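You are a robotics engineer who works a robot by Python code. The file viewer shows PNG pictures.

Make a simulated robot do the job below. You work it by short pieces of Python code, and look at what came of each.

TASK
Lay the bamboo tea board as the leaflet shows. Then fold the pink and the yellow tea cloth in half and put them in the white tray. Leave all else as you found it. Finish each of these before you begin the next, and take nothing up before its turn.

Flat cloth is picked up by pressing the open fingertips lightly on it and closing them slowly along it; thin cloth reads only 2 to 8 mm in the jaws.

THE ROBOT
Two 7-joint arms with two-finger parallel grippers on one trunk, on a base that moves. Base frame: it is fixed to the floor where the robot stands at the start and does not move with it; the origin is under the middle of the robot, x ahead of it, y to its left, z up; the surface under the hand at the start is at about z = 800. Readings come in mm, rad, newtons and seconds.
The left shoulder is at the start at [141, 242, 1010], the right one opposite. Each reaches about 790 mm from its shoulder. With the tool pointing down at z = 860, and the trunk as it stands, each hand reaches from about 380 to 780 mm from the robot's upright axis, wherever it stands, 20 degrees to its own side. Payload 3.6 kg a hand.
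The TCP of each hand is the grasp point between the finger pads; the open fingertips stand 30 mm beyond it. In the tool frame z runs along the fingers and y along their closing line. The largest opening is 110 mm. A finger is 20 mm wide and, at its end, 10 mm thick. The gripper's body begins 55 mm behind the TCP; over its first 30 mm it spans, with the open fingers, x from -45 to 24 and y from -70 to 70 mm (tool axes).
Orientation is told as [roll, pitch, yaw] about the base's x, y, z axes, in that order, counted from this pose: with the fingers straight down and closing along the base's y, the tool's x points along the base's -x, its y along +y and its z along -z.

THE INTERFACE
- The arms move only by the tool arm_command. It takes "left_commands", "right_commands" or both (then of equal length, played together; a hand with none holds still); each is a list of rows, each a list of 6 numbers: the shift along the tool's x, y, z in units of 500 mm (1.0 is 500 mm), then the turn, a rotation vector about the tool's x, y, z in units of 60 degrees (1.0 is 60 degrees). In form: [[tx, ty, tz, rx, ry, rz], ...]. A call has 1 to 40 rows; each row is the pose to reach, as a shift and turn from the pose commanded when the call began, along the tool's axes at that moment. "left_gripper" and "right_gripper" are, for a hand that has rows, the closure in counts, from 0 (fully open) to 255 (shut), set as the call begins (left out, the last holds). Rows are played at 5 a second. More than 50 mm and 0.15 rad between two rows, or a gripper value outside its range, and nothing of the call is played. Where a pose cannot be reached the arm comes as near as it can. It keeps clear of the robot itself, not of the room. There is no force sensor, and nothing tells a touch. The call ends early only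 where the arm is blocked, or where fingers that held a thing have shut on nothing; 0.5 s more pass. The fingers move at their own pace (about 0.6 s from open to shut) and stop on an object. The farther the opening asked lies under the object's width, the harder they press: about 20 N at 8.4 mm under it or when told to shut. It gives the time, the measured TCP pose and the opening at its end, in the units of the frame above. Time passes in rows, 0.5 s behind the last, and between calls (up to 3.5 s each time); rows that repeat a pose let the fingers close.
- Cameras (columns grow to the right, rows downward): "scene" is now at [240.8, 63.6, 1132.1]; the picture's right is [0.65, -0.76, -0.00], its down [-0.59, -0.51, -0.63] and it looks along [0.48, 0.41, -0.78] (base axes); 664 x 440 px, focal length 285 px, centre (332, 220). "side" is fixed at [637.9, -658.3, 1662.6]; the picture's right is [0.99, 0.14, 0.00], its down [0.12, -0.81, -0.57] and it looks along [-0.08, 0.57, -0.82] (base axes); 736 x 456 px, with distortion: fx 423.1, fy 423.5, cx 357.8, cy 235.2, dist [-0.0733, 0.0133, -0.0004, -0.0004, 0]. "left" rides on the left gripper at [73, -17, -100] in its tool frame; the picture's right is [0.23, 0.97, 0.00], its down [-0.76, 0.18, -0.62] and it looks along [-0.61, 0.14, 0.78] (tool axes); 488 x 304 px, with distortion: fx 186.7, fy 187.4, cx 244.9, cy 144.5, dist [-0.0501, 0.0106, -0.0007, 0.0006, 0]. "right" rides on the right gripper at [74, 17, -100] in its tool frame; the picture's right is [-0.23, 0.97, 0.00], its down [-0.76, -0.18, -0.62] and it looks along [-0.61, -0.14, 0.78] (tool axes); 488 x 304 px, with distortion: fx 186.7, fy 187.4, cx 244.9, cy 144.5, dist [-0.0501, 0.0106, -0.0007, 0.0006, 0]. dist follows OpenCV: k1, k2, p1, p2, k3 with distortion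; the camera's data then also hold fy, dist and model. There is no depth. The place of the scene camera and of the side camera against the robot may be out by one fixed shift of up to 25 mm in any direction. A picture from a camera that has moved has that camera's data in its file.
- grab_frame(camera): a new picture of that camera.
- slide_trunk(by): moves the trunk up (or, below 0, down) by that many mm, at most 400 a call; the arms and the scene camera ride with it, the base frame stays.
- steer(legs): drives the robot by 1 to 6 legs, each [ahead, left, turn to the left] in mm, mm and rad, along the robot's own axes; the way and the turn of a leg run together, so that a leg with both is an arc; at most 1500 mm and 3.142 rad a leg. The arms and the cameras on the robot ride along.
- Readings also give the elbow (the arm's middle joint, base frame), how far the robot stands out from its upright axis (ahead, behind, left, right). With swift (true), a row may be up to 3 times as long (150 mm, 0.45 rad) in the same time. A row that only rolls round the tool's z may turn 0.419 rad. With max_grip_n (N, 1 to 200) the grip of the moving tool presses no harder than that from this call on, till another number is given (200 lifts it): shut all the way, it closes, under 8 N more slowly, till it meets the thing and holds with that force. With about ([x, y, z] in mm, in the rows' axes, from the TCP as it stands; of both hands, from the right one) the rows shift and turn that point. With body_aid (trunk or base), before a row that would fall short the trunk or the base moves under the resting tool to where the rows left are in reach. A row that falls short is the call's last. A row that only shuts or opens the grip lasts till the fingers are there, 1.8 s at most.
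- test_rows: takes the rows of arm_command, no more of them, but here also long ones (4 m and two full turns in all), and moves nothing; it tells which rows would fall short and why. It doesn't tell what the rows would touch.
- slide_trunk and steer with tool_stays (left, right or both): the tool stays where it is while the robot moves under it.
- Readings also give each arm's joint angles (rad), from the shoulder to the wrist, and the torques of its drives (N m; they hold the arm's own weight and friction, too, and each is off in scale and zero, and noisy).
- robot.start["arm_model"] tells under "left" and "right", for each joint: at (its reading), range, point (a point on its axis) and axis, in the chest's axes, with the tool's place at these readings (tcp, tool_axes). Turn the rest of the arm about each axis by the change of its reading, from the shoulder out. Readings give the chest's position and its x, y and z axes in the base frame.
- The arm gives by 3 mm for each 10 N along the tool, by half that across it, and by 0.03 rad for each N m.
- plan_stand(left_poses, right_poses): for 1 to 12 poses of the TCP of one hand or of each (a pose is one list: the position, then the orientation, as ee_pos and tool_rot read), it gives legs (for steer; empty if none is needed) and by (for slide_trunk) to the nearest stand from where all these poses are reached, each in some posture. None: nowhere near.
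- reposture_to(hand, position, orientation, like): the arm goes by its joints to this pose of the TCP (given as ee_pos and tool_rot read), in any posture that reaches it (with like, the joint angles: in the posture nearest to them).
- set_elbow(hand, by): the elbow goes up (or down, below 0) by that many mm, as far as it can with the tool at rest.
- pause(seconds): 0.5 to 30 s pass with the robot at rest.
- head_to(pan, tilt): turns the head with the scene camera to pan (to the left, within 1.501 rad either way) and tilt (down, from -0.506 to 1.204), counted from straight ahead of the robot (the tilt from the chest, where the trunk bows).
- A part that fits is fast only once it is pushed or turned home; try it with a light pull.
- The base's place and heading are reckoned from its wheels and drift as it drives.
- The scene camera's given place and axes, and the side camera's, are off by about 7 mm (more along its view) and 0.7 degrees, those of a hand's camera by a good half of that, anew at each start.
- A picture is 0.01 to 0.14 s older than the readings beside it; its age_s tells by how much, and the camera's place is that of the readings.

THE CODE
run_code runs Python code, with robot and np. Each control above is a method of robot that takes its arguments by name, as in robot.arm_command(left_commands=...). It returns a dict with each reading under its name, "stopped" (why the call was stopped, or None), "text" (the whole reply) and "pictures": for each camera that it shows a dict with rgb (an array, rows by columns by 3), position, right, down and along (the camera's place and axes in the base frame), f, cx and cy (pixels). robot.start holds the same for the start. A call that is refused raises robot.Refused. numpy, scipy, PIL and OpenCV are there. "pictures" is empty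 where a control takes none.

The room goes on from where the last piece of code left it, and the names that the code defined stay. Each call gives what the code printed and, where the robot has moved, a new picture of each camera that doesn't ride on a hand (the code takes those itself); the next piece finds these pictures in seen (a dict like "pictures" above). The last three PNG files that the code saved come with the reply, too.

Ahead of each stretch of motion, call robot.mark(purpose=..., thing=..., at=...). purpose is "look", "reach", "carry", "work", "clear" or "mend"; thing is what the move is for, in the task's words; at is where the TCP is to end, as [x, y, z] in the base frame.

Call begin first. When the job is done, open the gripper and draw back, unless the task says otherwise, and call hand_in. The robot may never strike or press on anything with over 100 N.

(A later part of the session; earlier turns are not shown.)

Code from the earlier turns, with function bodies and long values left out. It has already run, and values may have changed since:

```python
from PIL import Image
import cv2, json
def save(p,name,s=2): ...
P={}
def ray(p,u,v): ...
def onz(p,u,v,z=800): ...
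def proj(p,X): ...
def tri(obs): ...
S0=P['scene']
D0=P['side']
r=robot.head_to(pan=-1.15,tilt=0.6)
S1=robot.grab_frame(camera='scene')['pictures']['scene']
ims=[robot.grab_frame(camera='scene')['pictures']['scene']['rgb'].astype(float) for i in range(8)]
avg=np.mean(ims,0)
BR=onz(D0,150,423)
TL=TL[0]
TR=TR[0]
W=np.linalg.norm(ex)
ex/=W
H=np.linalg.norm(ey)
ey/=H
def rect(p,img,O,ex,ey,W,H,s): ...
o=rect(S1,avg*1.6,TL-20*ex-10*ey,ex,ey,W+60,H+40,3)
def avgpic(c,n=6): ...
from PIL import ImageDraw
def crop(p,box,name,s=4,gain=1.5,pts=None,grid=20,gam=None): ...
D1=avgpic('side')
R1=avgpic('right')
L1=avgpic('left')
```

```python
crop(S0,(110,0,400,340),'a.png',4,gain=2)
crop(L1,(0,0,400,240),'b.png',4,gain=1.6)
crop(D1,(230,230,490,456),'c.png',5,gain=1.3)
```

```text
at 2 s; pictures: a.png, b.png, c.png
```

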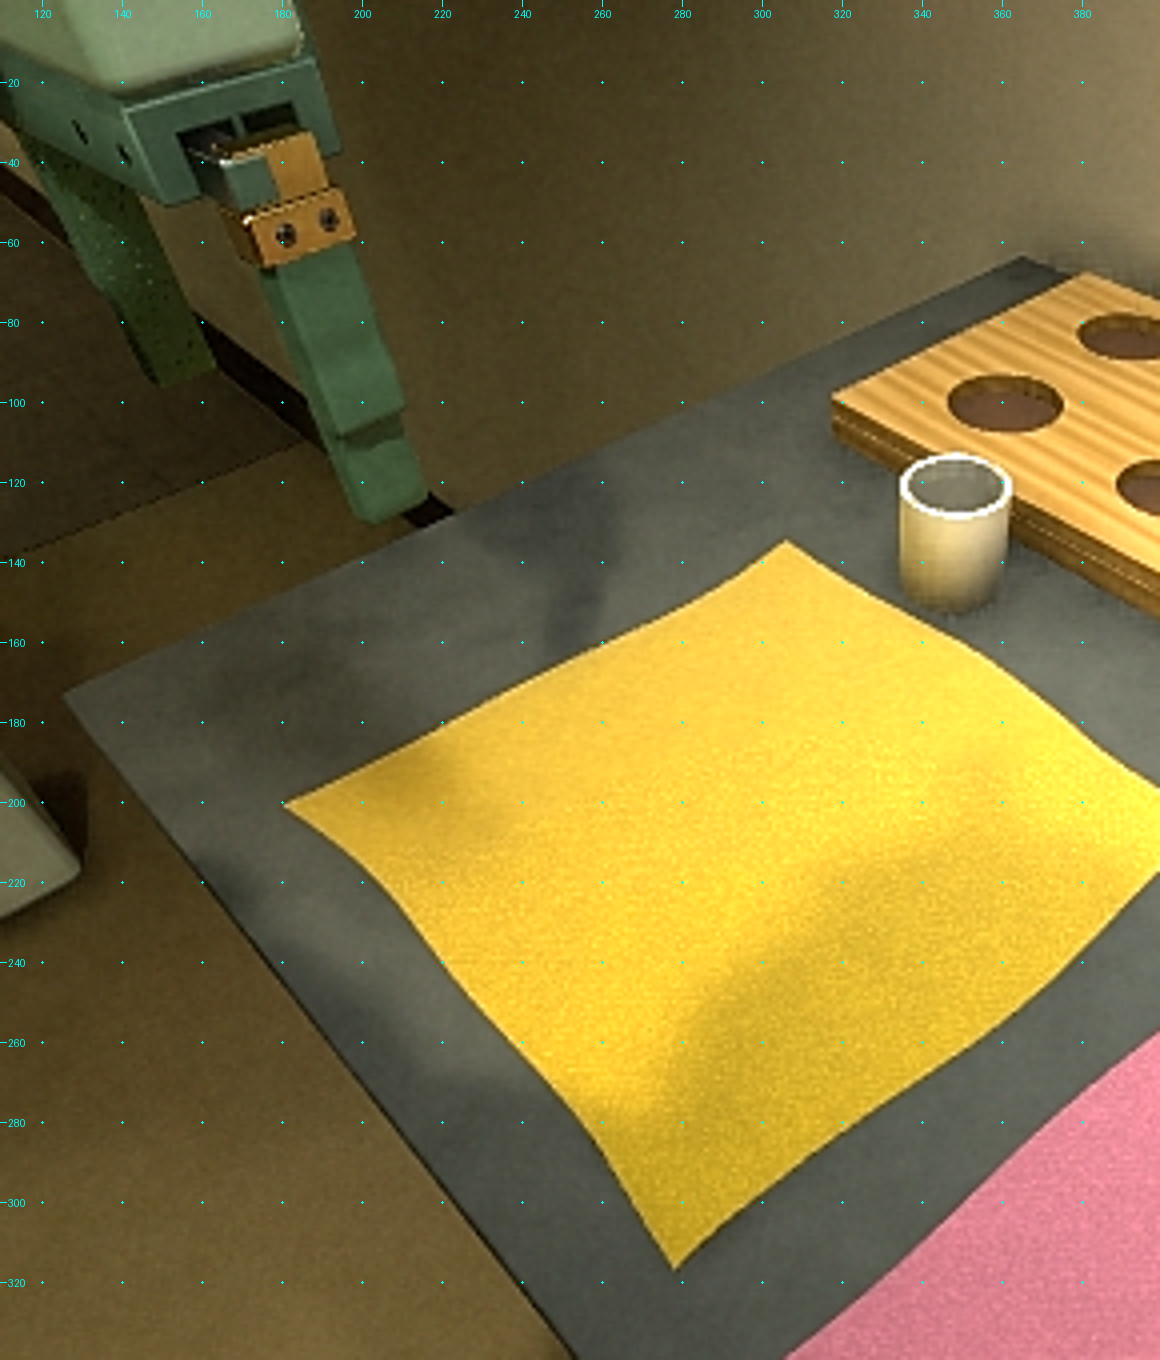

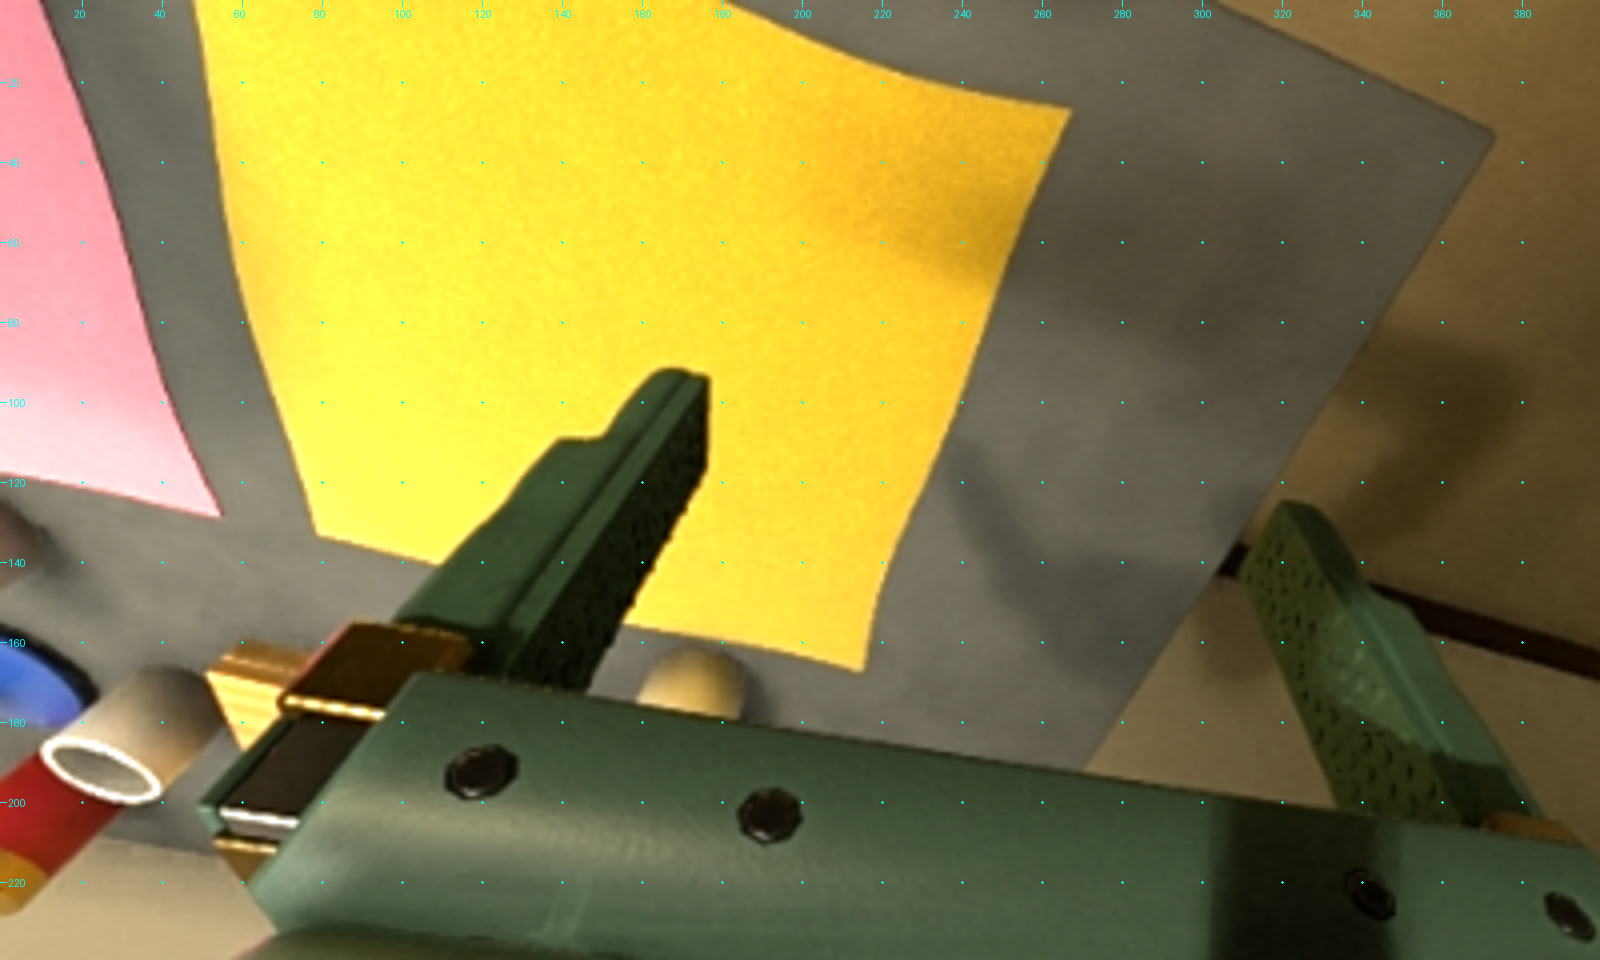

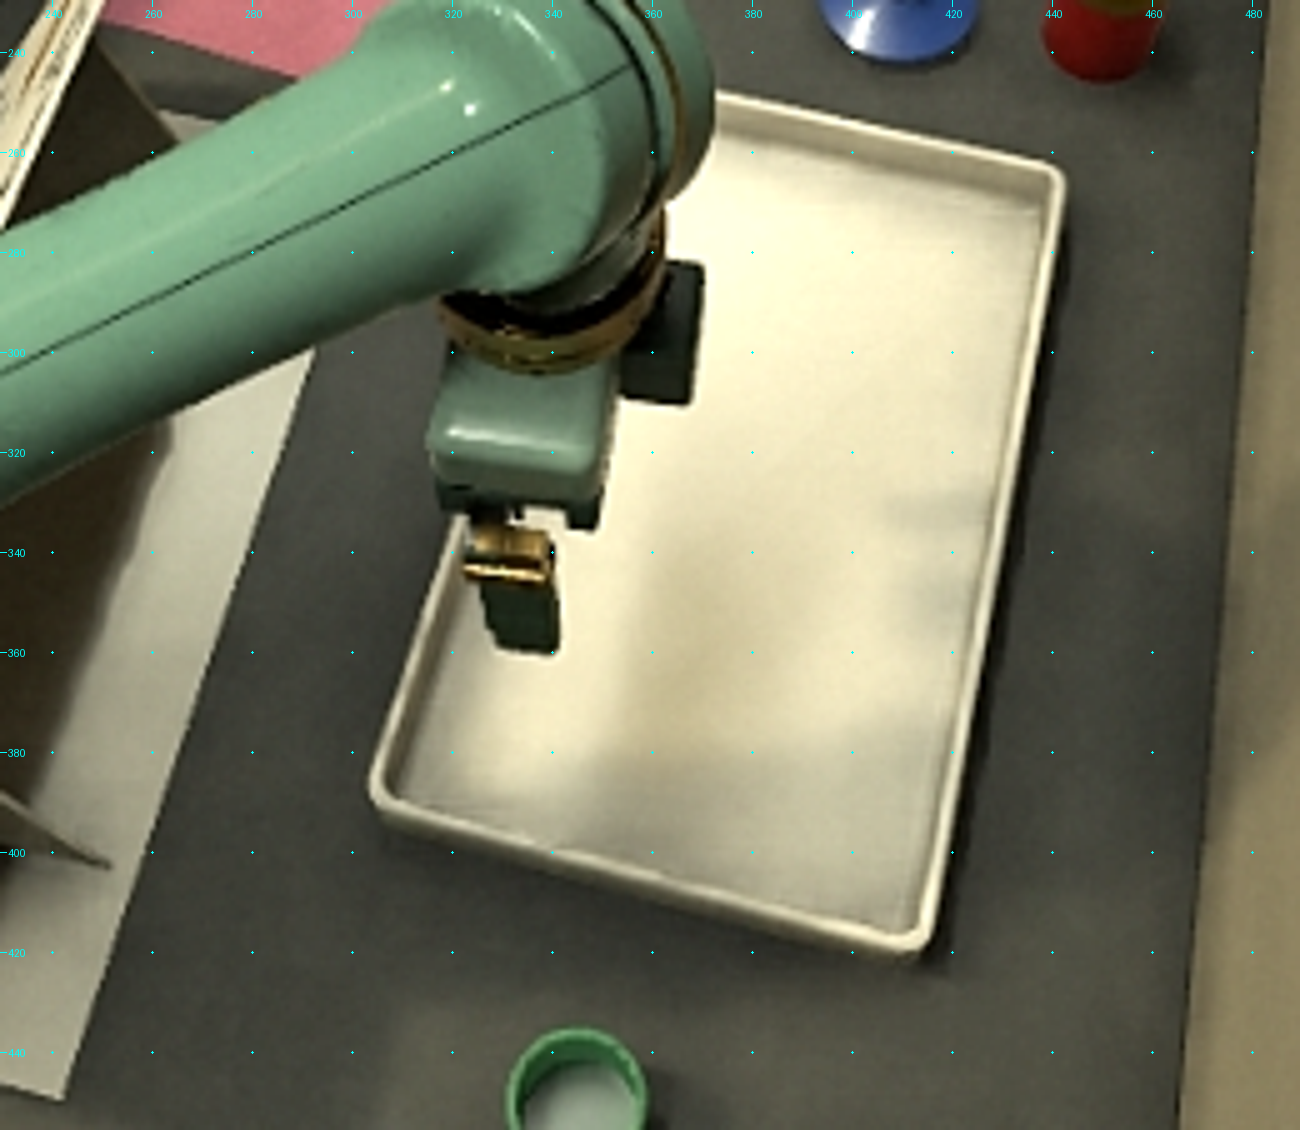

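```python
from scipy.optimize import least_squares
from scipy.spatial.transform import Rotation as Rot
def cv_(x0,y0,s,d): return {k:(x0+v[0]/s-.5,y0+v[1]/s-.5) for k,v in d.items()}
oS={**cv_(110,0,4,dict(tFL=(63,694),yNL=(283,805),yFL=(786,540),yNR=(675,1270),tBL=(1022,256),fL=(392,514))),
    **cv_(300,50,4,dict(yFR=(452,623),pFL=(549,675),bNL=(72,195),bFL=(327,71),bFR=(936,318),bNR=(716,542),bNRb=(696,581),
       hP=(245.5,203),hC=(368,136.5),w1=(522,214.5),w2=(653,271),w3=(799,334.5),g1=(409.5,288.5),g2=(542,353.5),g3=(695,428.5),A=(196,285.5),B=(931,466.5),C=(976,697),knob=(1171,620),cad=(1339,394)))}
oS['pNL']=(305.5,341);oS['pFR']=(636.5,350)
oD={**cv_(260,60,5,dict(tFL=(240,73),tBL=(1160,202),yNL=(235,193),yNR=(103,460),yFR=(529,540),pNL=(87,511),pFL=(519,592),bNL=(766,190),bFL=(1105,241),bFR=(1066,677),bNR=(666,608),bNRb=(667,636),
    hP=(848,273),hC=(1018,299),g1=(820,390),g2=(802,478),g3=(784,573),w1=(987,417),w2=(975,506),w3=(963,603),A=(656,278),B=(767,651),C=(553,696),knob=(751,815),cad=(973,801),fL=(277,85))),
    **cv_(230,230,5,dict(fR=(527,655),G1=(577,1095),trNR=(378,797),trFR=(922,945),trFL=(1058,170)))}
oL=cv_(0,0,4,dict(tFL=(1497,132),yNL=(1072,109),yFL=(863,672),yFR=(316,534),pFL=(222,517),B=(101,770),bNR=(205,673)))
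oR=cv_(0,0,3,dict(knob=(1382,238),cad=(1349,424),G1=(148,201),trNR=(526,70),trFR=(629,436),trFL=(1153,389)))
def corr(p,c):
    q=dict(p);Rm=np.array([p['right'],p['down'],p['along']]).T
    q['position']=np.array(p['position'])+Rm@c[:3]
    Rn=Rm@Rot.from_rotvec(c[3:6]).as_matrix()
    q['right'],q['down'],q['along']=Rn.T;return q
views=[('S',S0,oS),('D',D1,oD),('L',L1,oL),('R',R1,oR)]
known={'fL':np.array([376.9,423.7-65,938.6]),'fR':np.array([577,-380.2-65,996.8])}
names=sorted({k for _,_,o in views for k in o if sum(k in oo for _,_,oo in views)>1 or k in known or k in('pFR',)})
def init(k):
    ob=[(p,*o[k]) for _,p,o in views if k in o]
    return tri(ob)[0] if len(ob)>1 else (known[k] if k in known else onz(*ob[0]))
X0=np.array([init(k) for k in names])
flat=['tFL','tBL','bNRb'];cl=['yNL','yNR','yFL','yFR','pNL','pFL','pFR'];btop=['bNL','bFL','bFR','bNR','hP','hC','w1','w2','w3','g1','g2','g3']
def res(x):
    C=x[:24].reshape(4,6);zt,zb=x[24:26];X=dict(zip(names,x[26:].reshape(-1,3)));r=[]
    for i,(n,p,o) in enumerate(views):
        q=corr(p,C[i])
        for k in o:
            if k in X: r+=list((proj(q,X[k])-o[k])/0.4)
        r+=list(C[i][:3]/(12 if i<2 else 3))+list(C[i][3:]/(0.01 if i<2 else 0.006))
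    for k in known: r+=list((X[k]-known[k])/2.5)
    r+=[(X[k][2]-zt)/.5 for k in flat]+[(X[k][2]-zt-1.5)/1 for k in cl]+[(X[k][2]-zb)/.3 for k in btop]+[(zt-800)/10]
    return np.array(r)
sol=least_squares(res,np.r_[np.zeros(24),800,820,X0.ravel()],loss='soft_l1',x_scale='jac')
x=sol.x;C=x[:24].reshape(4,6);X=dict(zip(names,x[26:].reshape(-1,3)))
print(sol.cost,x[24:26]);print(C[:,:3],np.degrees(C[:,3:]))
for k in names: print(k,X[k],[ (n,(proj(corr(p,C[i]),X[k])-o[k])) for i,(n,p,o) in enumerate(views) if k in o])
```

```text
160.05582502144173 [805.8 829.5]
[[ 4.5 -2.1  7. ]
 [ 0.1 -0.8  6.1]
 [-2.1 -1.2  3.7]
 [-2.6  6.1  0.9]] [[ 0.1  0.4  0.3]
 [-0.1  0.3  0.2]
 [ 0.1  0.  -0.1]
 [ 0.   0.9 -0.2]]
A [600.5 326.7 857.6] [('S', array([0., 0.])), ('D', array([ 0. , -0.1]))]
B [680.7  51.3 857.7] [('S', array([0.1, 0.1])), ('D', array([-0.1, -0.1])), ('L', array([0.1, 0.1]))]
C [578.7   7.9 857.1] [('S', array([-0., -0.])), ('D', array([-0.,  0.]))]
G1 [ 515.5 -574.5  932.9] [('D', array([-58.2,  -0. ])), ('R', array([0.1, 0.2]))]
bFL [869.  437.5 829.5] [('S', array([0. , 0.1])), ('D', array([ 0.1, -0.1]))]
bFR [836.3  80.5 829.5] [('S', array([ 0.1, -0.1])), ('D', array([-0.1, -0.1]))]
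bNL [660.5 454.4 829.6] [('S', array([-0.1,  0.3])), ('D', array([0.3, 0. ]))]
bNR [628.4  98.2 829.5] [('S', array([ 0. , -0.2])), ('D', array([0.1, 0. ])), ('L', array([ 0. , -0.4]))]
bNRb [631.   98.1 806.1] [('S', array([-0.2,  0.1])), ('D', array([0.2, 0.5]))]
cad [779.9 -45.4 879.7] [('S', array([-0. ,  0.3])), ('D', array([-0. , -0.1])), ('R', array([0.1, 0.3]))]
fL [376.5 362.2 939.3] [('S', array([ 0. , -0.1])), ('D', array([-0.2,  0.4]))]
fR [ 573.6 -444.6  997.2] [('D', array([0.1, 0. ]))]
g1 [700.7 276.5 829.5] [('S', array([-0. , -0.1])), ('D', array([-0.1,  0.1]))]
g2 [694.1 204.5 829.5] [('S', array([ 0., -0.])), ('D', array([-0., -0.]))]
g3 [688.  131.8 829.5] [('S', array([ 0. , -0.1])), ('D', array([-0.1,  0. ]))]
hC [815.  373.7 829.5] [('S', array([-0.1,  0.1])), ('D', array([0.1, 0.1]))]
hP [713.2 382.  829.5] [('S', array([-0.,  0.])), ('D', array([0. , 0.1]))]
knob [681.2 -37.1 838.3] [('S', array([ 0. , -0.1])), ('D', array([0.2, 0.1])), ('R', array([-0. , -0.2]))]
pFL [548.8 119.2 807.2] [('S', array([-0.2,  0.1])), ('D', array([ 0.3, -0. ])), ('L', array([-0.1,  0.1]))]
pFR [ 521.6 -127.2  807.3] [('S', array([-0., -0.]))]
pNL [300.9 145.9 807.3] [('S', array([-0. , -0.1])), ('D', array([-0.2,  0.1]))]
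tBL [911.9 514.  805.6] [('S', array([ 0.1, -0.3])), ('D', array([-0.2, -0. ]))]
tFL [300.  564.3 805.7] [('S', array([-0.1,  0.1])), ('D', array([-0.1, -0.2])), ('L', array([-0.1,  0.1]))]
trFL [ 758.8 -143.1  839.9] [('D', array([-0. , -0.1])), ('R', array([-0., -0.]))]
trFR [ 719.6 -482.4  840.1] [('D', array([ 0.1, -0.1])), ('R', array([-0.1, -0.1]))]
trNR [ 513.  -457.7  844.3] [('D', array([ 0.5, -0. ])), ('R', array([-0.1, -0.2]))]
w1 [795.8 268.7 829.5] [('S', array([ 0. , -0.1])), ('D', array([-0.1, -0. ]))]
w2 [789.2 195.9 829.5] [('S', array([-0.1, -0.1])), ('D', array([-0. ,  0.2]))]
w3 [782.9 123.6 829.5] [('S', array([ 0. , -0.2])), ('D', array([-0.1,  0.1]))]
yFL [574.6 406.5 808.1] [('S', array([0.1, 0.3])), ('L', array([0.2, 0.1]))]
yFR [548.6 159.  807.1] [('S', array([0.1, 0.1])), ('D', array([ 0. , -0.3])), ('L', array([ 0., -0.]))]
yNL [325.5 435.6 806.8] [('S', array([-0. , -0.1])), ('D', array([ 0.3, -0.2])), ('L', array([-0.1, -0.1]))]
yNR [299.7 187.6 807. ] [('S', array([ 0., -0.])), ('D', array([-0.1, -0.1]))]
at 2 s; pictures: none, as the robot has not moved
```

```python
oR.update(cv_(0,0,3,dict(G1=(425,321))))
X0=np.array([init(k) for k in names])
sol=least_squares(res,np.r_[np.zeros(24),800,820,X0.ravel()],loss='soft_l1',x_scale='jac')
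x=sol.x;C=x[:24].reshape(4,6);X=dict(zip(names,x[26:].reshape(-1,3)))
print(sol.cost,x[24:26]);print(C[:,:3],np.degrees(C[:,3:]).round(2).tolist())
for k in names: print(k,X[k],max(np.abs(proj(corr(p,C[i]),X[k])-o[k]).max().round(1) for i,(n,p,o) in enumerate(views) if k in o))
CS,CD,CL,CR=C.copy();ZT,ZB=x[24:26]
Sc=corr(S0,CS);Dc=corr(D1,CD);Rc=corr(R1,CR)
def top(p,z,x0,x1,y0,y1,s=3,gain=1.5):
    # top view: up=+x, left=+y
    return rect(p,p['rgb']*gain,np.array([x1,y1,z]),np.array([0,-1.,0]),np.array([-1.,0,0]),y1-y0,x1-x0,s)
def dia(p,z,a,b): return np.linalg.norm(onz(p,*a,z)-onz(p,*b,z)).round(1)
def dd(k,w): 
    c=oD[k];return dia(Dc,X[k][2],(c[0]-w/10,c[1]),(c[0]+w/10,c[1]))
for k,w in dict(hP=98,hC=92,g1=87,g2=90,g3=93,w1=88,w2=91,w3=95,A=86,B=97,C=100,cad=117,knob=42).items(): print(k,dd(k,w))
print('lid',dia(Dc,ZT+12,(260+667/5-.5,60+846/5),(260+829/5-.5,60+846/5)))
for n,uv in dict(G2=(148,201),G3=(218,376),pot=(490,505),tBR=(262,548)).items():
    print(n,onz(Rc,uv[0]/3-.5,uv[1]/3-.5,{'G':X['G1'][2],'p':ZT+60,'t':ZT}[n[0]]))
print('leaflet',tri([(corr(S1,CS),52,229.5),(Dc,271,184)]),[onz(Dc,*uv,ZT) for uv in [(150,423),(242,449),(262,252)]])
```

```text
12.31120256953674 [805.6 829.4]
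[[ 5.2 -2.   5.9]
 [ 2.8  1.1  5.2]
 [-2.6 -1.5  3.1]
 [ 0.2  3.7 -0. ]] [[0.03, 0.36, 0.3], [-0.08, 0.17, 0.2], [0.13, 0.04, -0.1], [-0.26, 0.42, -0.05]]
A [600.4 325.9 857.5] 0.1
B [681.   50.3 857.6] 0.1
C [579.    6.7 857. ] 0.0
G1 [ 604.  -553.7  860.6] 0.1
bFL [868.7 436.6 829.4] 0.1
bFR [836.5  79.5 829.3] 0.1
bNL [660.2 453.7 829.4] 0.3
bNR [628.6  97.2 829.4] 0.4
bNRb [631.1  97.1 805.9] 0.5
cad [780.4 -46.7 879.6] 0.4
fL [376.3 361.7 939.4] 0.3
fR [ 574.9 -445.8  996.8] 0.1
g1 [700.6 275.6 829.3] 0.1
g2 [694.2 203.6 829.3] 0.0
g3 [688.1 130.8 829.3] 0.1
hC [814.8 372.9 829.4] 0.1
hP [713.1 381.2 829.4] 0.1
knob [681.8 -38.4 838.2] 0.3
pFL [548.9 118.2 807. ] 0.3
pFR [ 521.9 -128.9  807.1] 0.0
pNL [300.5 144.9 807.2] 0.2
tBL [911.4 513.1 805.5] 0.3
tFL [299.4 563.9 805.6] 0.1
trFL [ 759.4 -143.5  839.4] 0.2
trFR [ 720.7 -483.2  837.5] 0.0
trNR [ 512.  -457.8  837.8] 0.0
w1 [795.8 267.8 829.3] 0.1
w2 [789.3 195.  829.4] 0.2
w3 [783.1 122.7 829.3] 0.2
yFL [574.5 406.  807.9] 0.3
yFR [548.7 158.1 806.9] 0.2
yNL [325.  435.  806.8] 0.3
yNR [299.3 186.6 806.9] 0.2
hP 59.2
hC 55.5
g1 50.0
g2 49.8
g3 49.6
w1 50.4
w2 50.2
w3 50.5
A 49.8
B 48.5
C 49.1
cad 54.4
knob 20.3
lid 79.4
G2 [ 515.4 -649.7  860.6]
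G3 [ 605.9 -693.8  860.6]
pot [ 735.1 -584.   865.6]
tBR [ 791.5 -870.7  805.6]
leaflet (array([ 407.9, -163.8, 1069.3]), [4.2, 4.2]) [array([ 224.6, -559.3,  805.6]), array([ 413.6, -575.3,  805.6]), array([ 338.9, -149.9,  805.6])]
at 2 s; pictures: none, as the robot has not moved
```

```python
from scipy.ndimage import map_coordinates, gaussian_filter1d
def projN(p,Xs):
    X=np.asarray(Xs,float)-np.array(p['position'])
    z=X@p['along'];x=X@p['right']/z;y=X@p['down']/z
    if 'dist' in p:
        k1,k2,p1,p2,k3=p['dist'];r2=x*x+y*y;sc=1+k1*r2+k2*r2*r2
        x,y=x*sc+2*p1*x*y+p2*(r2+2*x*x),y*sc+p1*(r2+2*y*y)+2*p2*x*y
    return np.stack([p['cx']+p['f']*x,p['cy']+p.get('fy',p['f'])*y],-1)
def samp(p,uv):
    a=p['rgb'].astype(float)
    return np.stack([map_coordinates(a[...,c],[uv[...,1],uv[...,0]],order=3,mode='nearest') for c in range(3)],-1)
def circ(c,r,a=None):
    a=np.linspace(0,2*np.pi,72,endpoint=False) if a is None else np.asarray(a)
    return np.array(c,float)+r*np.stack([np.cos(a),np.sin(a),0*a],-1)
def edgepts(p,c,r,w=4,sign=1,ch=(1/3,1/3,1/3),angs=None,thr=2):
    a=np.linspace(0,2*np.pi,72,endpoint=False) if angs is None else np.radians(angs)
    rr=np.arange(r-w,r+w+.01,.1)
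    Xs=np.array(c,float)+rr[None,:,None]*np.stack([np.cos(a),np.sin(a),0*a],-1)[:,None,:]
    uv=projN(p,Xs);I=samp(p,uv)@np.array(ch)
    g=gaussian_filter1d(I,3,axis=1,order=1,mode='nearest')*10
    g=np.abs(g) if sign==0 else g*sign
    j=g.argmax(1);i=np.arange(len(a));ok=(j>2)&(j<len(rr)-3)&(g[i,j]>thr)
    return Xs[i,j][ok],uv[i,j][ok]
def fitc(p,c,r,fixr=False,it=2,**k):
    c=np.array(c,float)
    for _ in range(it):
        Xs,uv=edgepts(p,c,r,**k)
        f=lambda v:np.r_[np.hypot(Xs[:,0]-v[0],Xs[:,1]-v[1])-v[2],(v[2]-r)*(100 if fixr else 0)]
        s=least_squares(f,[c[0],c[1],r],loss='cauchy',f_scale=.4);c[:2]=s.x[:2];r=s.x[2]
    return c,round(r,2),round(float(np.median(np.abs(s.fun))),2),len(Xs),uv
HO=dict(hP=29.5,hC=27.7,w1=25,w2=25,w3=25,g1=25,g2=25,g3=25)
for k,r in HO.items(): print(k,fitc(Sc,X[k],r,ch=(.5,.5,0))[:4],fitc(Dc,X[k],r,ch=(.5,.5,0))[:4])
for k in 'ABC': print(k,fitc(Sc,X[k],23.5,sign=-1,w=3)[:4],fitc(Dc,X[k],23.5,sign=-1,w=3)[:4],'inner',fitc(Sc,X[k],20,sign=1,w=3)[:4])
print('G1',fitc(Rc,X['G1'],23.5,sign=-1,w=3,ch=(0,1,0))[:4])
def ring(p,c,r,z): return projN(p,circ([c[0],c[1],z],r))
pts=np.vstack([ring(Sc,X[k],23,z) for k in 'ABC' for z in (ZT,X[k][2])]+[ring(Sc,X['cad'],25.5,ZT),ring(Sc,X['cad'],26.5,X['cad'][2]),ring(Sc,X['knob'],39,ZT+10),ring(Sc,X['knob'],10,X['knob'][2]),ring(Sc,X['g3'],25,ZB-10)])
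crop(Sc,(450,125,664,275),'a.png',7,pts=pts,grid=0,gain=1.8)
AM=robot.start['arm_model']
def tool_R(rpy): return Rot.from_euler('xyz',rpy).as_matrix()@np.diag([-1.,1,-1])
def R_rpy(Rm): return Rot.from_matrix(Rm@np.diag([-1.,1,-1])).as_euler('xyz')
def fk(h,q,st):
    m=AM[h];Rm=np.eye(3);t=np.zeros(3);pts=[]
    for i in range(7):
        pnt=np.array(m['point'][i]);pts.append(Rm@pnt+t)
        ax=np.array(m['axis'][i]);Ri=Rot.from_rotvec(ax/np.linalg.norm(ax)*(q[i]-m['at'][i])).as_matrix()
        t=Rm@(pnt-Ri@pnt)+t;Rm=Rm@Ri
    Cm=np.array(st['chest axes']).T;c0=np.array(st['chest position'])
    pts.append(Rm@np.array(m['tcp'])+t)
    return np.array(pts)@Cm.T+c0,Cm@Rm@np.array(m['tool_axes']).T
st=robot.start
for h in('left','right'):
    pts,Rm=fk(h,st[h+'_joint angles'],st);print(pts,Rm.round(2),np.linalg.norm(np.diff(pts,axis=0),axis=1))
```

```text
hP (array([713.3, 381.4, 829.4]), np.float64(29.82), 0.29, 72) (array([713.2, 381.8, 829.4]), np.float64(30.03), 0.31, 72)
hC (array([815.3, 372.8, 829.4]), np.float64(28.1), 0.31, 72) (array([815.5, 373. , 829.4]), np.float64(27.85), 0.21, 72)
w1 (array([795.8, 267.6, 829.3]), np.float64(24.9), 0.22, 72) (array([796.3, 267.6, 829.3]), np.float64(24.92), 0.22, 72)
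w2 (array([789.2, 195. , 829.4]), np.float64(24.94), 0.2, 72) (array([790.1, 195.1, 829.4]), np.float64(25.08), 0.29, 72)
w3 (array([782.9, 122.8, 829.3]), np.float64(24.93), 0.22, 72) (array([783.8, 122.5, 829.3]), np.float64(25.04), 0.29, 72)
g1 (array([700.7, 275.6, 829.3]), np.float64(25.04), 0.2, 72) (array([701.1, 275.4, 829.3]), np.float64(24.96), 0.22, 72)
g2 (array([694.5, 203.4, 829.3]), np.float64(25.04), 0.2, 72) (array([694.9, 203.2, 829.3]), np.float64(24.86), 0.29, 72)
g3 (array([688. , 130.9, 829.3]), np.float64(25.04), 0.19, 72) (array([688.9, 130.6, 829.3]), np.float64(25.05), 0.21, 72)
A (array([600.6, 326.1, 857.5]), np.float64(24.04), 0.21, 72) (array([600.6, 325.3, 857.5]), np.float64(24.94), 0.36, 72) inner (array([600.6, 326. , 857.5]), np.float64(20.6), 0.19, 72)
B (array([681.1,  50.4, 857.6]), np.float64(24.0), 0.19, 72) (array([681.8,  49.9, 857.6]), np.float64(24.38), 0.31, 72) inner (array([681.1,  50.3, 857.6]), np.float64(20.63), 0.21, 72)
C (array([579.4,   6.8, 857. ]), np.float64(23.88), 0.12, 72) (array([579.3,   6.4, 857. ]), np.float64(24.45), 0.2, 72) inner (array([579.3,   6.9, 857. ]), np.float64(20.76), 0.12, 72)
G1 (array([ 605.3, -554.5,  860.6]), np.float64(23.58), 0.11, 72)
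[[ 140.7  173.8 1009.9]
 [ 140.7  241.8 1009.9]
 [ 119.4  320.  1056.6]
 [  98.1  506.4 1172.2]
 [ 194.   495.6 1178.4]
 [ 375.5  424.9 1158.5]
 [ 375.8  424.6 1103.5]
 [ 376.2  423.7  968.5]] [[-1.  0.  0.]
 [ 0.  1. -0.]
 [-0. -0. -1.]] [ 68.   93.6 220.4  96.7 195.9  55.  135. ]
[[ 140.7 -173.6 1009.9]
 [ 140.7 -241.6 1009.9]
 [ 189.  -316.8 1037.8]
 [ 323.7 -474.9 1111.4]
 [ 411.5 -462.7 1149.9]
 [ 576.1 -381.  1217.5]
 [ 576.4 -380.7 1162.4]
 [ 576.9 -380.4 1027.4]] [[-1.  0.  0.]
 [ 0.  1.  0.]
 [-0.  0. -1.]] [ 68.   93.7 220.3  96.6 195.9  55.  135.1]
at 2 s; pictures: a.png
```

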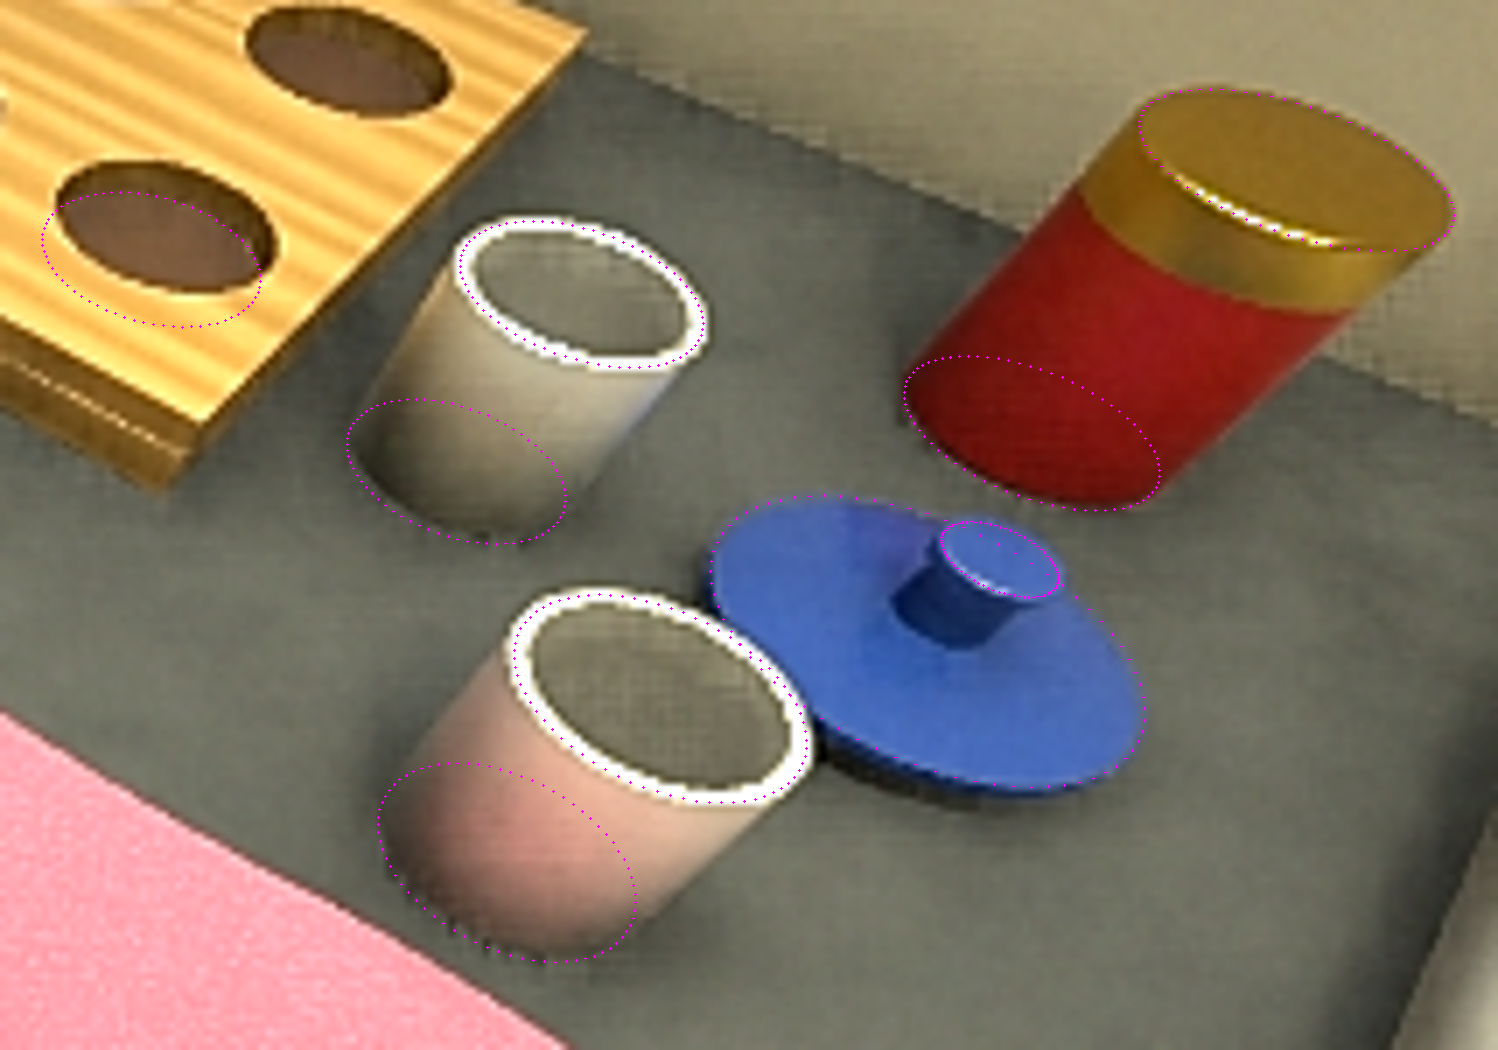

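```python
crop(D1,(20,0,330,456),'a.png',3,gam=.55)
ST=r
def cur(h,st=None):
    st=st or ST
    return np.array(st[h+'_ee_pos'],float),tool_R(st[h+'_tool_rot'])
def TR_(yaw,tilt=0,roll=0):
    # yaw (deg) about z; tilt (deg): fingertips swing ahead
    return Rot.from_euler('z',yaw,degrees=True).as_matrix()@Rot.from_euler('y',-tilt,degrees=True).as_matrix()@Rot.from_euler('x',roll,degrees=True).as_matrix()@np.diag([-1.,1,-1])
def row(p0,R0,p,Rm):
    return list(R0.T@(np.array(p)-p0)/500)+list(Rot.from_matrix(R0.T@Rm).as_rotvec()/(np.pi/3))
def test(h,poses):
    p0,R0_=cur(h)
    t=robot.test_rows(**{h+'_commands':[row(p0,R0_,p,Rm) for p,Rm in poses]})
    return t['text']
for tilt in (30,40):
  for yaw in (-20,):
    print(tilt,yaw,test('left',[([600,100,980],TR_(yaw,tilt)),([780,-47,865],TR_(yaw,tilt))]))
    print(tilt,yaw,test('left',[([815,373,880],TR_(0,tilt))]))
print(robot.plan_stand(left_poses=[[780,-47,865,0,0,0],[815,373,880,0,0,0],[600,326,850,0,0,0]])['text'])
print(robot.plan_stand(right_poses=[[745,-590,865,0,0,0],[605,-554,850,0,0,0],[515,-650,850,0,0,0]])['text'])
```

```text
Traceback (most recent call last):
  File "code9", line 18, in <module>
    print(tilt,yaw,test('left',[([600,100,980],TR_(yaw,tilt)),([780,-47,865],TR_(yaw,tilt))]))
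                   ~~~~^^^^^^^^^^^^^^^^^^^^^^^^^^^^^^^^^^^^^^^^^^^^^^^^^^^^^^^^^^^^^^^^^^^^^^
  File "code9", line 13, in test
    p0,R0_=cur(h)
           ~~~^^^
  File "code9", line 6, in cur
    return np.array(st[h+'_ee_pos'],float),tool_R(st[h+'_tool_rot'])
                    ~~^^^^^^^^^^^^^
TypeError: 'int' object is not subscriptable
at 2 s; pictures: a.png
```

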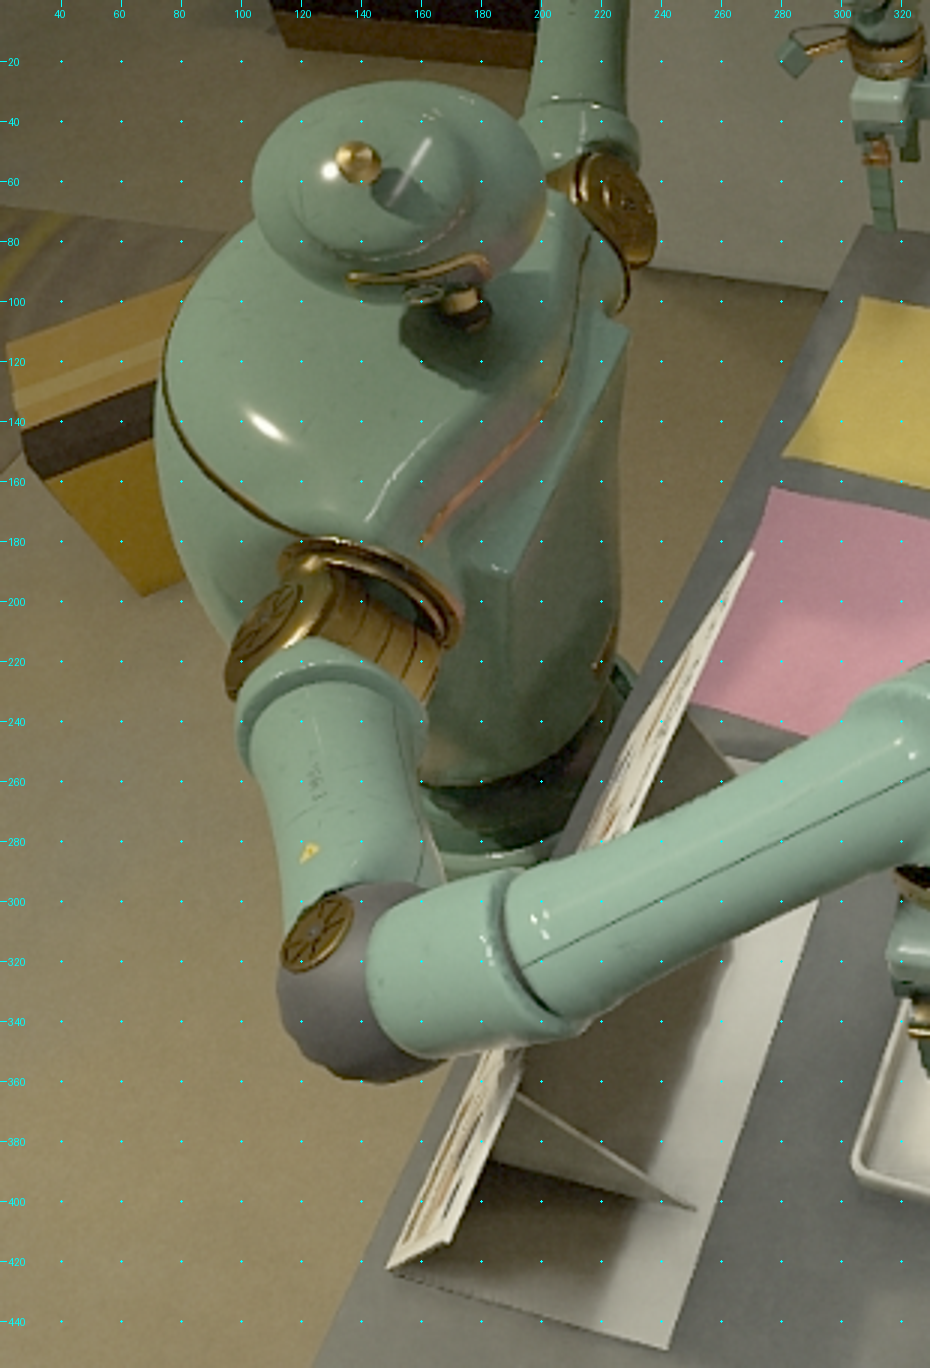

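```python
g=robot.grab_frame(camera='scene');print(g.keys())
ST=dict(robot.start)
if 'left_ee_pos' in g: ST=g
for tilt in (30,40):
  for yaw in (-20,):
    print(tilt,yaw,test('left',[([600,100,980],TR_(yaw,tilt)),([780,-47,865],TR_(yaw,tilt))]))
    print(tilt,yaw,test('left',[([815,373,880],TR_(0,tilt))]))
print(robot.plan_stand(left_poses=[[780,-47,865,0,0,0],[815,373,880,0,0,0],[600,326,850,0,0,0]])['text'])
print(robot.plan_stand(right_poses=[[745,-590,865,0,0,0],[605,-554,850,0,0,0],[515,-650,850,0,0,0]])['text'])
```

```text
dict_keys(['stopped', 'text', 'taken', 'pictures'])
30 -20 left hand would fall short: row 2 (row 2: joint 2 at its end (1 is at the shoulder); short by 248.0 mm and 0.0 rad; the last pose is in reach with the trunk moved by -50.0 mm; with body_aid the robot looks for a place from which the rows are in reach)
30 -20 left hand would fall short: row 1 (row 1: joint 2 at its end (1 is at the shoulder); short by 19.0 mm and 0.017 rad; another posture of the arm reaches the last pose; with body_aid the robot looks for a place from which the rows are in reach)
40 -20 left hand would fall short: row 2 (row 2: joint 2 at its end (1 is at the shoulder); short by 220.0 mm and 0.0 rad; another posture of the arm reaches the last pose; with body_aid the robot looks for a place from which the rows are in reach)
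40 -20 every row is in reach
legs: [[150.0, 150.0, 0.0], [0.0, 0.0, -1.047]]
by: 100.0
legs: [[75.0, -300.0, 0.0], [0.0, 0.0, 0.524]]
by: 100.0
at 2 s; pictures: scene, side
```

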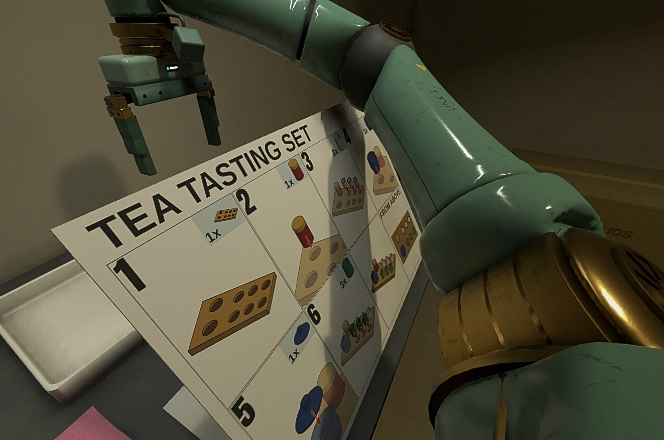

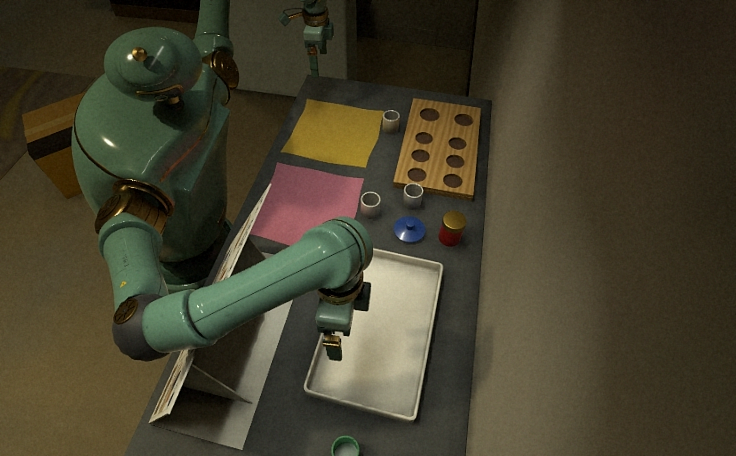

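```python
print({k:v for k,v in S1.items() if k!='rgb'})
def ik(h,p,Rm,q0,st=None,w=0.02,ez=None):
    st=st or ST;rg=np.array(AM[h]['range']);q0=np.array(q0,float)
    def f(q):
        pts,Rq=fk(h,q,st)
        return np.r_[(pts[-1]-p)/10,Rot.from_matrix(Rq.T@Rm).as_rotvec()*30,(q-q0)*w,([] if ez is None else [(pts[3][2]-ez)/100])]
    s=least_squares(f,np.clip(q0,rg[:,0]+.03,rg[:,1]-.03),bounds=(rg[:,0]+.02,rg[:,1]-.02))
    pts,Rq=fk(h,s.x,st)
    return s.x,float(np.linalg.norm(s.fun[:6])*10),pts
np.set_printoptions(precision=2,suppress=True,linewidth=160)
def gp(c,Rm,d=10): return np.array(c,float)-d*Rm[:,2]
rng=np.random.default_rng(0)
Rm=TR_(-22,38);pc=gp([780.4,-46.7,850],Rm)
sols=[]
for i in range(40):
    rg=np.array(AM['left']['range']);q0=rng.uniform(rg[:,0],rg[:,1])
    q,e,pts=ik('left',pc,Rm,q0,w=0.005)
    if e<1: sols.append((q,pts))
for q,pts in sorted(sols,key=lambda s:s[0][0]): print(q,pts[3].round(),np.abs(q-ST['left_joint angles']).max().round(2))
```

```text
{'position': array([ 214.9, -105.5, 1162.8]), 'right': array([-0.9, -0.4,  0. ]), 'down': array([-0.2,  0.5, -0.8]), 'along': array([ 0.3, -0.8, -0.6]), 'f': 285.1, 'cx': 332.0, 'cy': 220.0, 'age_s': 0.053}
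[ 1.52 -0.38 -0.22  0.76  2.7   1.55  2.75] [416. 120. 924.] 3.31
[ 1.52 -0.38 -0.22  0.76  0.47 -1.55  0.52] [416. 120. 924.] 2.53
[ 1.52 -0.38 -0.22  0.76  0.47 -1.55  0.52] [416. 120. 924.] 2.53
[ 1.53 -0.35 -0.3   0.76  0.54 -1.55  0.56] [420. 127. 925.] 2.5
[ 1.54 -0.3  -0.42  0.76  0.65 -1.54  0.61] [424. 137. 928.] 2.46
[ 1.56 -0.27 -0.53  0.76  0.74 -1.52  0.65] [428. 146. 931.] 2.42
[ 1.58 -0.24 -0.59  0.76  0.8  -1.51  0.67] [431. 151. 934.] 2.4
[ 1.66 -0.15 -0.89  0.76  1.04 -1.43  0.77] [440. 171. 951.] 2.31
[ 1.75 -0.1  -1.16  0.76  1.25 -1.33  0.82] [446. 184. 972.] 2.25
[ 1.88 -0.07 -1.5   0.76 -2.29  1.18 -2.93] [ 450.  192. 1002.] 4.98
[ 1.95 -0.07 -1.66  0.76  1.62 -1.1   0.86] [ 450.  192. 1017.] 2.22
[ 2.   -0.08 -1.8   0.76 -1.96  1.04 -2.85] [ 449.  190. 1029.] 4.65
[ 2.07 -0.1  -1.97  0.76 -1.76  0.95 -2.82] [ 447.  185. 1045.] 4.45
[ 2.22 -0.21 -2.45  0.76  2.4  -0.72  0.65] [ 435.  158. 1079.] 2.36
at 2 s; pictures: none, as the robot has not moved
```

```python
from scipy.spatial.transform import Slerp
CMD={h:cur(h) for h in('left','right')}
def upd(r,sync=()):
    global ST
    ST=r
    for h in sync: CMD[h]=cur(h)
    return r
def brief(r,hs=('left','right')):
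    print('t',r['time_s'],'stopped',r['stopped'],'chest',r['chest position'],'base',r['robot x, y, heading'])
    for h in hs:
        p,Rm=cur(h,r)
        print(h,p,np.round(r[h+'_tool_rot'],3).tolist(),'w',r[h+'_gripper_width'],'dcmd',(p-CMD[h][0]).round(1),np.degrees(Rot.from_matrix(Rm@CMD[h][1].T).as_rotvec()).round(1),'elbow',r[h+'_elbow'],'q',np.array(r[h+'_joint angles']))
def dense(p0,R0,wps,rad=40):
    Pp=[np.array(p0,float)]+[np.array(w[0],float) for w in wps];Rs=[R0]
    for w in wps: Rs.append(w[1] if w[1] is not None else Rs[-1])
    n=len(Pp);sl=Slerp(range(n),Rot.from_matrix(Rs));Pp=np.array(Pp)
    L=np.linalg.norm(np.diff(Pp,axis=0),axis=1)
    u=np.linspace(0,n-1,200*(n-1)+1);pos=np.stack([np.interp(u,range(n),Pp[:,i]) for i in range(3)],1)
    for i in range(1,n-1):
        if min(L[i-1],L[i])<1e-6: continue
        rr=wps[i-1][2] if len(wps[i-1])>2 else rad
        a=min(rr/L[i-1],.5);b=min(rr/L[i],.5)
        if a<=0: continue
        A=Pp[i]+(Pp[i-1]-Pp[i])*a;B=Pp[i]+(Pp[i+1]-Pp[i])*b
        m=(u>=i-a)&(u<=i+b);t=np.where(u[m]<i,.5*(u[m]-(i-a))/a,.5+.5*(u[m]-i)/b)[:,None]
        pos[m]=(1-t)**2*A+2*t*(1-t)*Pp[i]+t*t*B
    return u,pos,sl
def path(p0,R0,wps,v=40,w=.12,rad=40,v0=10,v1=8,acc=12,n=None):
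    u,pos,sl=dense(p0,R0,wps,rad);Rs=sl(u)
    ds=np.maximum(np.linalg.norm(np.diff(pos,axis=0),axis=1),(Rs[:-1].inv()*Rs[1:]).magnitude()*v/w)+1e-9
    s=np.r_[0,np.cumsum(ds)];sm=(s[1:]+s[:-1])/2
    vel=np.minimum(v,np.minimum(np.sqrt(min(v0,v)**2*.5+2*acc*sm),np.sqrt(min(v1,v)**2*.5+2*acc*(s[-1]-sm))))
    T=np.r_[0,np.cumsum(ds/vel)];N=n or max(1,int(np.ceil(T[-1])))
    uu=np.interp(np.arange(1,N+1)*T[-1]/N,T,u);uu[-1]=u[-1]
    return [(np.array([np.interp(x,u,pos[:,i]) for i in range(3)]),sl(x).as_matrix()) for x in uu]
def cnt(w): return int(round(np.clip(255*(1-w/110),0,255)))
def play(dry=False,grip={},**kw):
    ps={h:kw.pop(h) for h in('left','right') if h in kw};a={}
    N=max(len(v) for v in ps.values())
    for h,v in ps.items():
        v=v+[v[-1]]*(N-len(v));a[h+'_commands']=[row(*CMD[h],p,Rm) for p,Rm in v]
    if dry: print(N,'rows:',robot.test_rows(**a)['text']);return
    for h,w_ in grip.items(): a[h+'_gripper']=cnt(w_)
    r=upd(robot.arm_command(**a,**kw))
    for h,v in ps.items():
        CMD[h]=v[-1]
        if r['stopped'] or np.linalg.norm(cur(h)[0]-v[-1][0])>15: CMD[h]=cur(h);print('RESYNC',r['text'][:600])
    brief(r,ps.keys());return r
def move(h,wps,g=None,dry=False,force=None,**k):
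    kw={h:path(*CMD[h],wps,**k)}
    if force: kw['max_grip_n']=force
    return play(dry=dry,grip={} if g is None else {h:g},**kw)
def grip(h,w_,force=None,n=1):
    kw={h:[CMD[h]]*n}
    if force: kw['max_grip_n']=force
    return play(grip={h:w_},**kw)
RC=TR_(-22,38);PC=gp([780.4,-46.7,849],RC)
hov=PC-RC[:,2]*110+[0,0,15];print(PC,hov)
q0=np.array(ST['left_joint angles'])
qh,e,pts=ik('left',hov,RC,[1.95,.1,-1.66,1.0,1.62,-1.3,.86],ez=1040);print(qh,e,pts[3])
for t in np.linspace(0,1,11):
    pts,Rm=fk('left',q0+(qh-q0)*t,ST);print(pts[-1].round(),Rm[:,2],pts[3].round(),(pts[-1]+Rm@[73,-17,-100]).round())
q=qh
for n,p_,R_ in [('pick',PC,RC),('hC',gp([815.3,372.9,863],TR_(8,38)),TR_(8,38)),('w1',gp([796,268,860],TR_(0,35)),TR_(0,35)),('A',gp([600,326,846],TR_(0,35)),TR_(0,35)),('C',gp([579,7,846],TR_(-20,35)),TR_(-20,35))]:
    q,e,pts=ik('left',p_,R_,q,ez=1010);print(n,q,round(e,1),pts[3].round())
```

```text
[774.69 -44.39 856.88] [711.9  -19.02 958.56]
[ 1.99  0.16 -1.36  1.25  1.59 -1.55  1.19] 0.00018023433243995432 [ 451.97  261.91 1040.01]
[376. 424. 969.] [ 0.   -0.01 -1.  ] [  98.  506. 1172.] [ 303.  408. 1068.]
[411. 439. 949.] [ 0.12 -0.13 -0.98] [ 108.  535. 1115.] [ 327.  430. 1041.]
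[451. 442. 924.] [ 0.2  -0.23 -0.95] [ 134.  551. 1060.] [ 361.  439. 1011.]
[497. 427. 900.] [ 0.26 -0.32 -0.91] [ 173.  553. 1012.] [403. 431. 981.]
[547. 395. 880.] [ 0.29 -0.38 -0.88] [222. 542. 976.] [449. 405. 958.]
[596. 346. 870.] [ 0.3  -0.41 -0.86] [276. 519. 953.] [496. 361. 943.]
[640. 283. 869.] [ 0.32 -0.42 -0.85] [330. 483. 946.] [539. 303. 939.]
[676. 211. 880.] [ 0.34 -0.41 -0.85] [379. 437. 955.] [572. 234. 945.]
[700. 134. 900.] [ 0.38 -0.36 -0.85] [418. 384. 975.] [592. 160. 958.]
[712.  56. 926.] [ 0.46 -0.3  -0.84] [ 443.  324. 1005.] [600.  83. 975.]
[712. -19. 959.] [ 0.57 -0.23 -0.79] [ 452.  262. 1040.] [595.  10. 992.]
pick [ 1.92 -0.07 -1.59  0.76  1.57 -1.14  0.86] 0.0 [ 450.  192. 1010.]
hC [ 1.91  0.64 -1.51  0.91  1.56 -1.19  0.82] 0.0 [ 408.  405. 1010.]
w1 [ 1.91  0.58 -1.51  1.11  1.57 -1.3   0.96] 0.0 [ 418.  388. 1010.]
A [ 1.92  1.22 -1.57  2.08  1.48 -1.4   1.36] 0.0 [ 275.  525. 1010.]
C [ 1.92  0.39 -1.57  1.96  1.48 -1.64  1.77] 0.0 [ 440.  334. 1010.]
at 2 s; pictures: none, as the robot has not moved
```

```python
for hv,Rm_,ez in [([600,150,1030],TR_(-15,35),1080),([620,100,1020],TR_(-18,38),1100),([560,220,1030],TR_(-12,30),1090),([660,40,1020],TR_(-20,38),1110),([560,220,1030],TR_(-12,30),1130)]:
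    qh,e,pts=ik('left',np.array(hv,float),Rm_,[1.95,.1,-1.66,1.0,1.62,-1.3,.86],ez=ez)
    tr=np.array([fk('left',q0+(qh-q0)*t,ST)[0][-1] for t in np.linspace(0,1,21)])
    d=np.array(hv)-tr[0];d/=np.linalg.norm(d);dev=np.linalg.norm(np.cross(tr-tr[0],d),axis=1).max()
    print(hv,qh,round(e,1),pts[3].round(),'low',tr[tr[:,2].argmin()].round(),'dev',dev.round())
```

```text
[600, 150, 1030] [ 2.16  0.71 -1.3   1.89  2.   -1.88  1.51] 0.0 [ 385.  425. 1080.] low [484. 381. 926.] dev 86.0
[620, 100, 1020] [ 2.24  0.6  -1.46  1.82  1.87 -1.66  1.45] 0.0 [ 399.  395. 1100.] low [504. 366. 916.] dev 98.0
[560, 220, 1030] [ 2.28  0.93 -1.39  2.    2.19 -1.92  1.49] 0.0 [ 334.  475. 1090.] low [443. 401. 935.] dev 64.0
[660, 40, 1020] [ 2.25  0.39 -1.52  1.56  1.84 -1.56  1.34] 0.0 [ 423.  333. 1110.] low [537. 358. 908.] dev 120.0
[560, 220, 1030] [ 2.55  0.93 -1.72  2.    2.18 -1.69  1.38] 0.0 [ 312.  475. 1130.] low [447. 390. 932.] dev 65.0
at 2 s; pictures: none, as the robot has not moved
```

```python
robot.mark(purpose="reach",thing="red tea caddy",at=PC.round().tolist())
upd(robot.head_to(pan=0.22,tilt=0.62))
S2=avgpic('scene')
hv=np.array([600,150,1030.]);Rm_=TR_(-15,35)
qh,e,pts=ik('left',hv,Rm_,[1.95,.1,-1.66,1.0,1.62,-1.3,.86],ez=1080)
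r=upd(robot.reposture_to(hand='left',position=hv.tolist(),orientation=R_rpy(Rm_).tolist(),like=qh.tolist()),sync=['left'])
brief(r)
L2=avgpic('left');crop(L2,(0,0,488,304),'a.png',3);crop(S2,(0,0,664,440),'b.png',2,grid=0)
move('left',[(PC-RC[:,2]*80+[0,0,10],RC),(PC,RC)],dry=True)
```

```text
t 7.8 stopped None chest [122.6, 0.1, 1016.2] base [-0.8, 2.5, -0.002]
left [ 600.5  150.2 1029.8] [-0.003, -0.607, -0.262] w 109.9 dcmd [0. 0. 0.] [0. 0. 0.] elbow [384.0, 424.9, 1082.0] q [ 2.17  0.72 -1.31  1.89  2.   -1.87  1.51]
right [ 577.2 -380.2 1026.7] [0.002, -0.002, -0.002] w 109.9 dcmd [-0.2 -0.1 -0.3] [0.  0.1 0. ] elbow [324.1, -474.9, 1110.9] q [ 2.44  0.93 -1.7   1.37 -2.29  2.48  2.64]
11 rows: every row is in reach
at 8 s; pictures: scene, side, a.png, b.png
```

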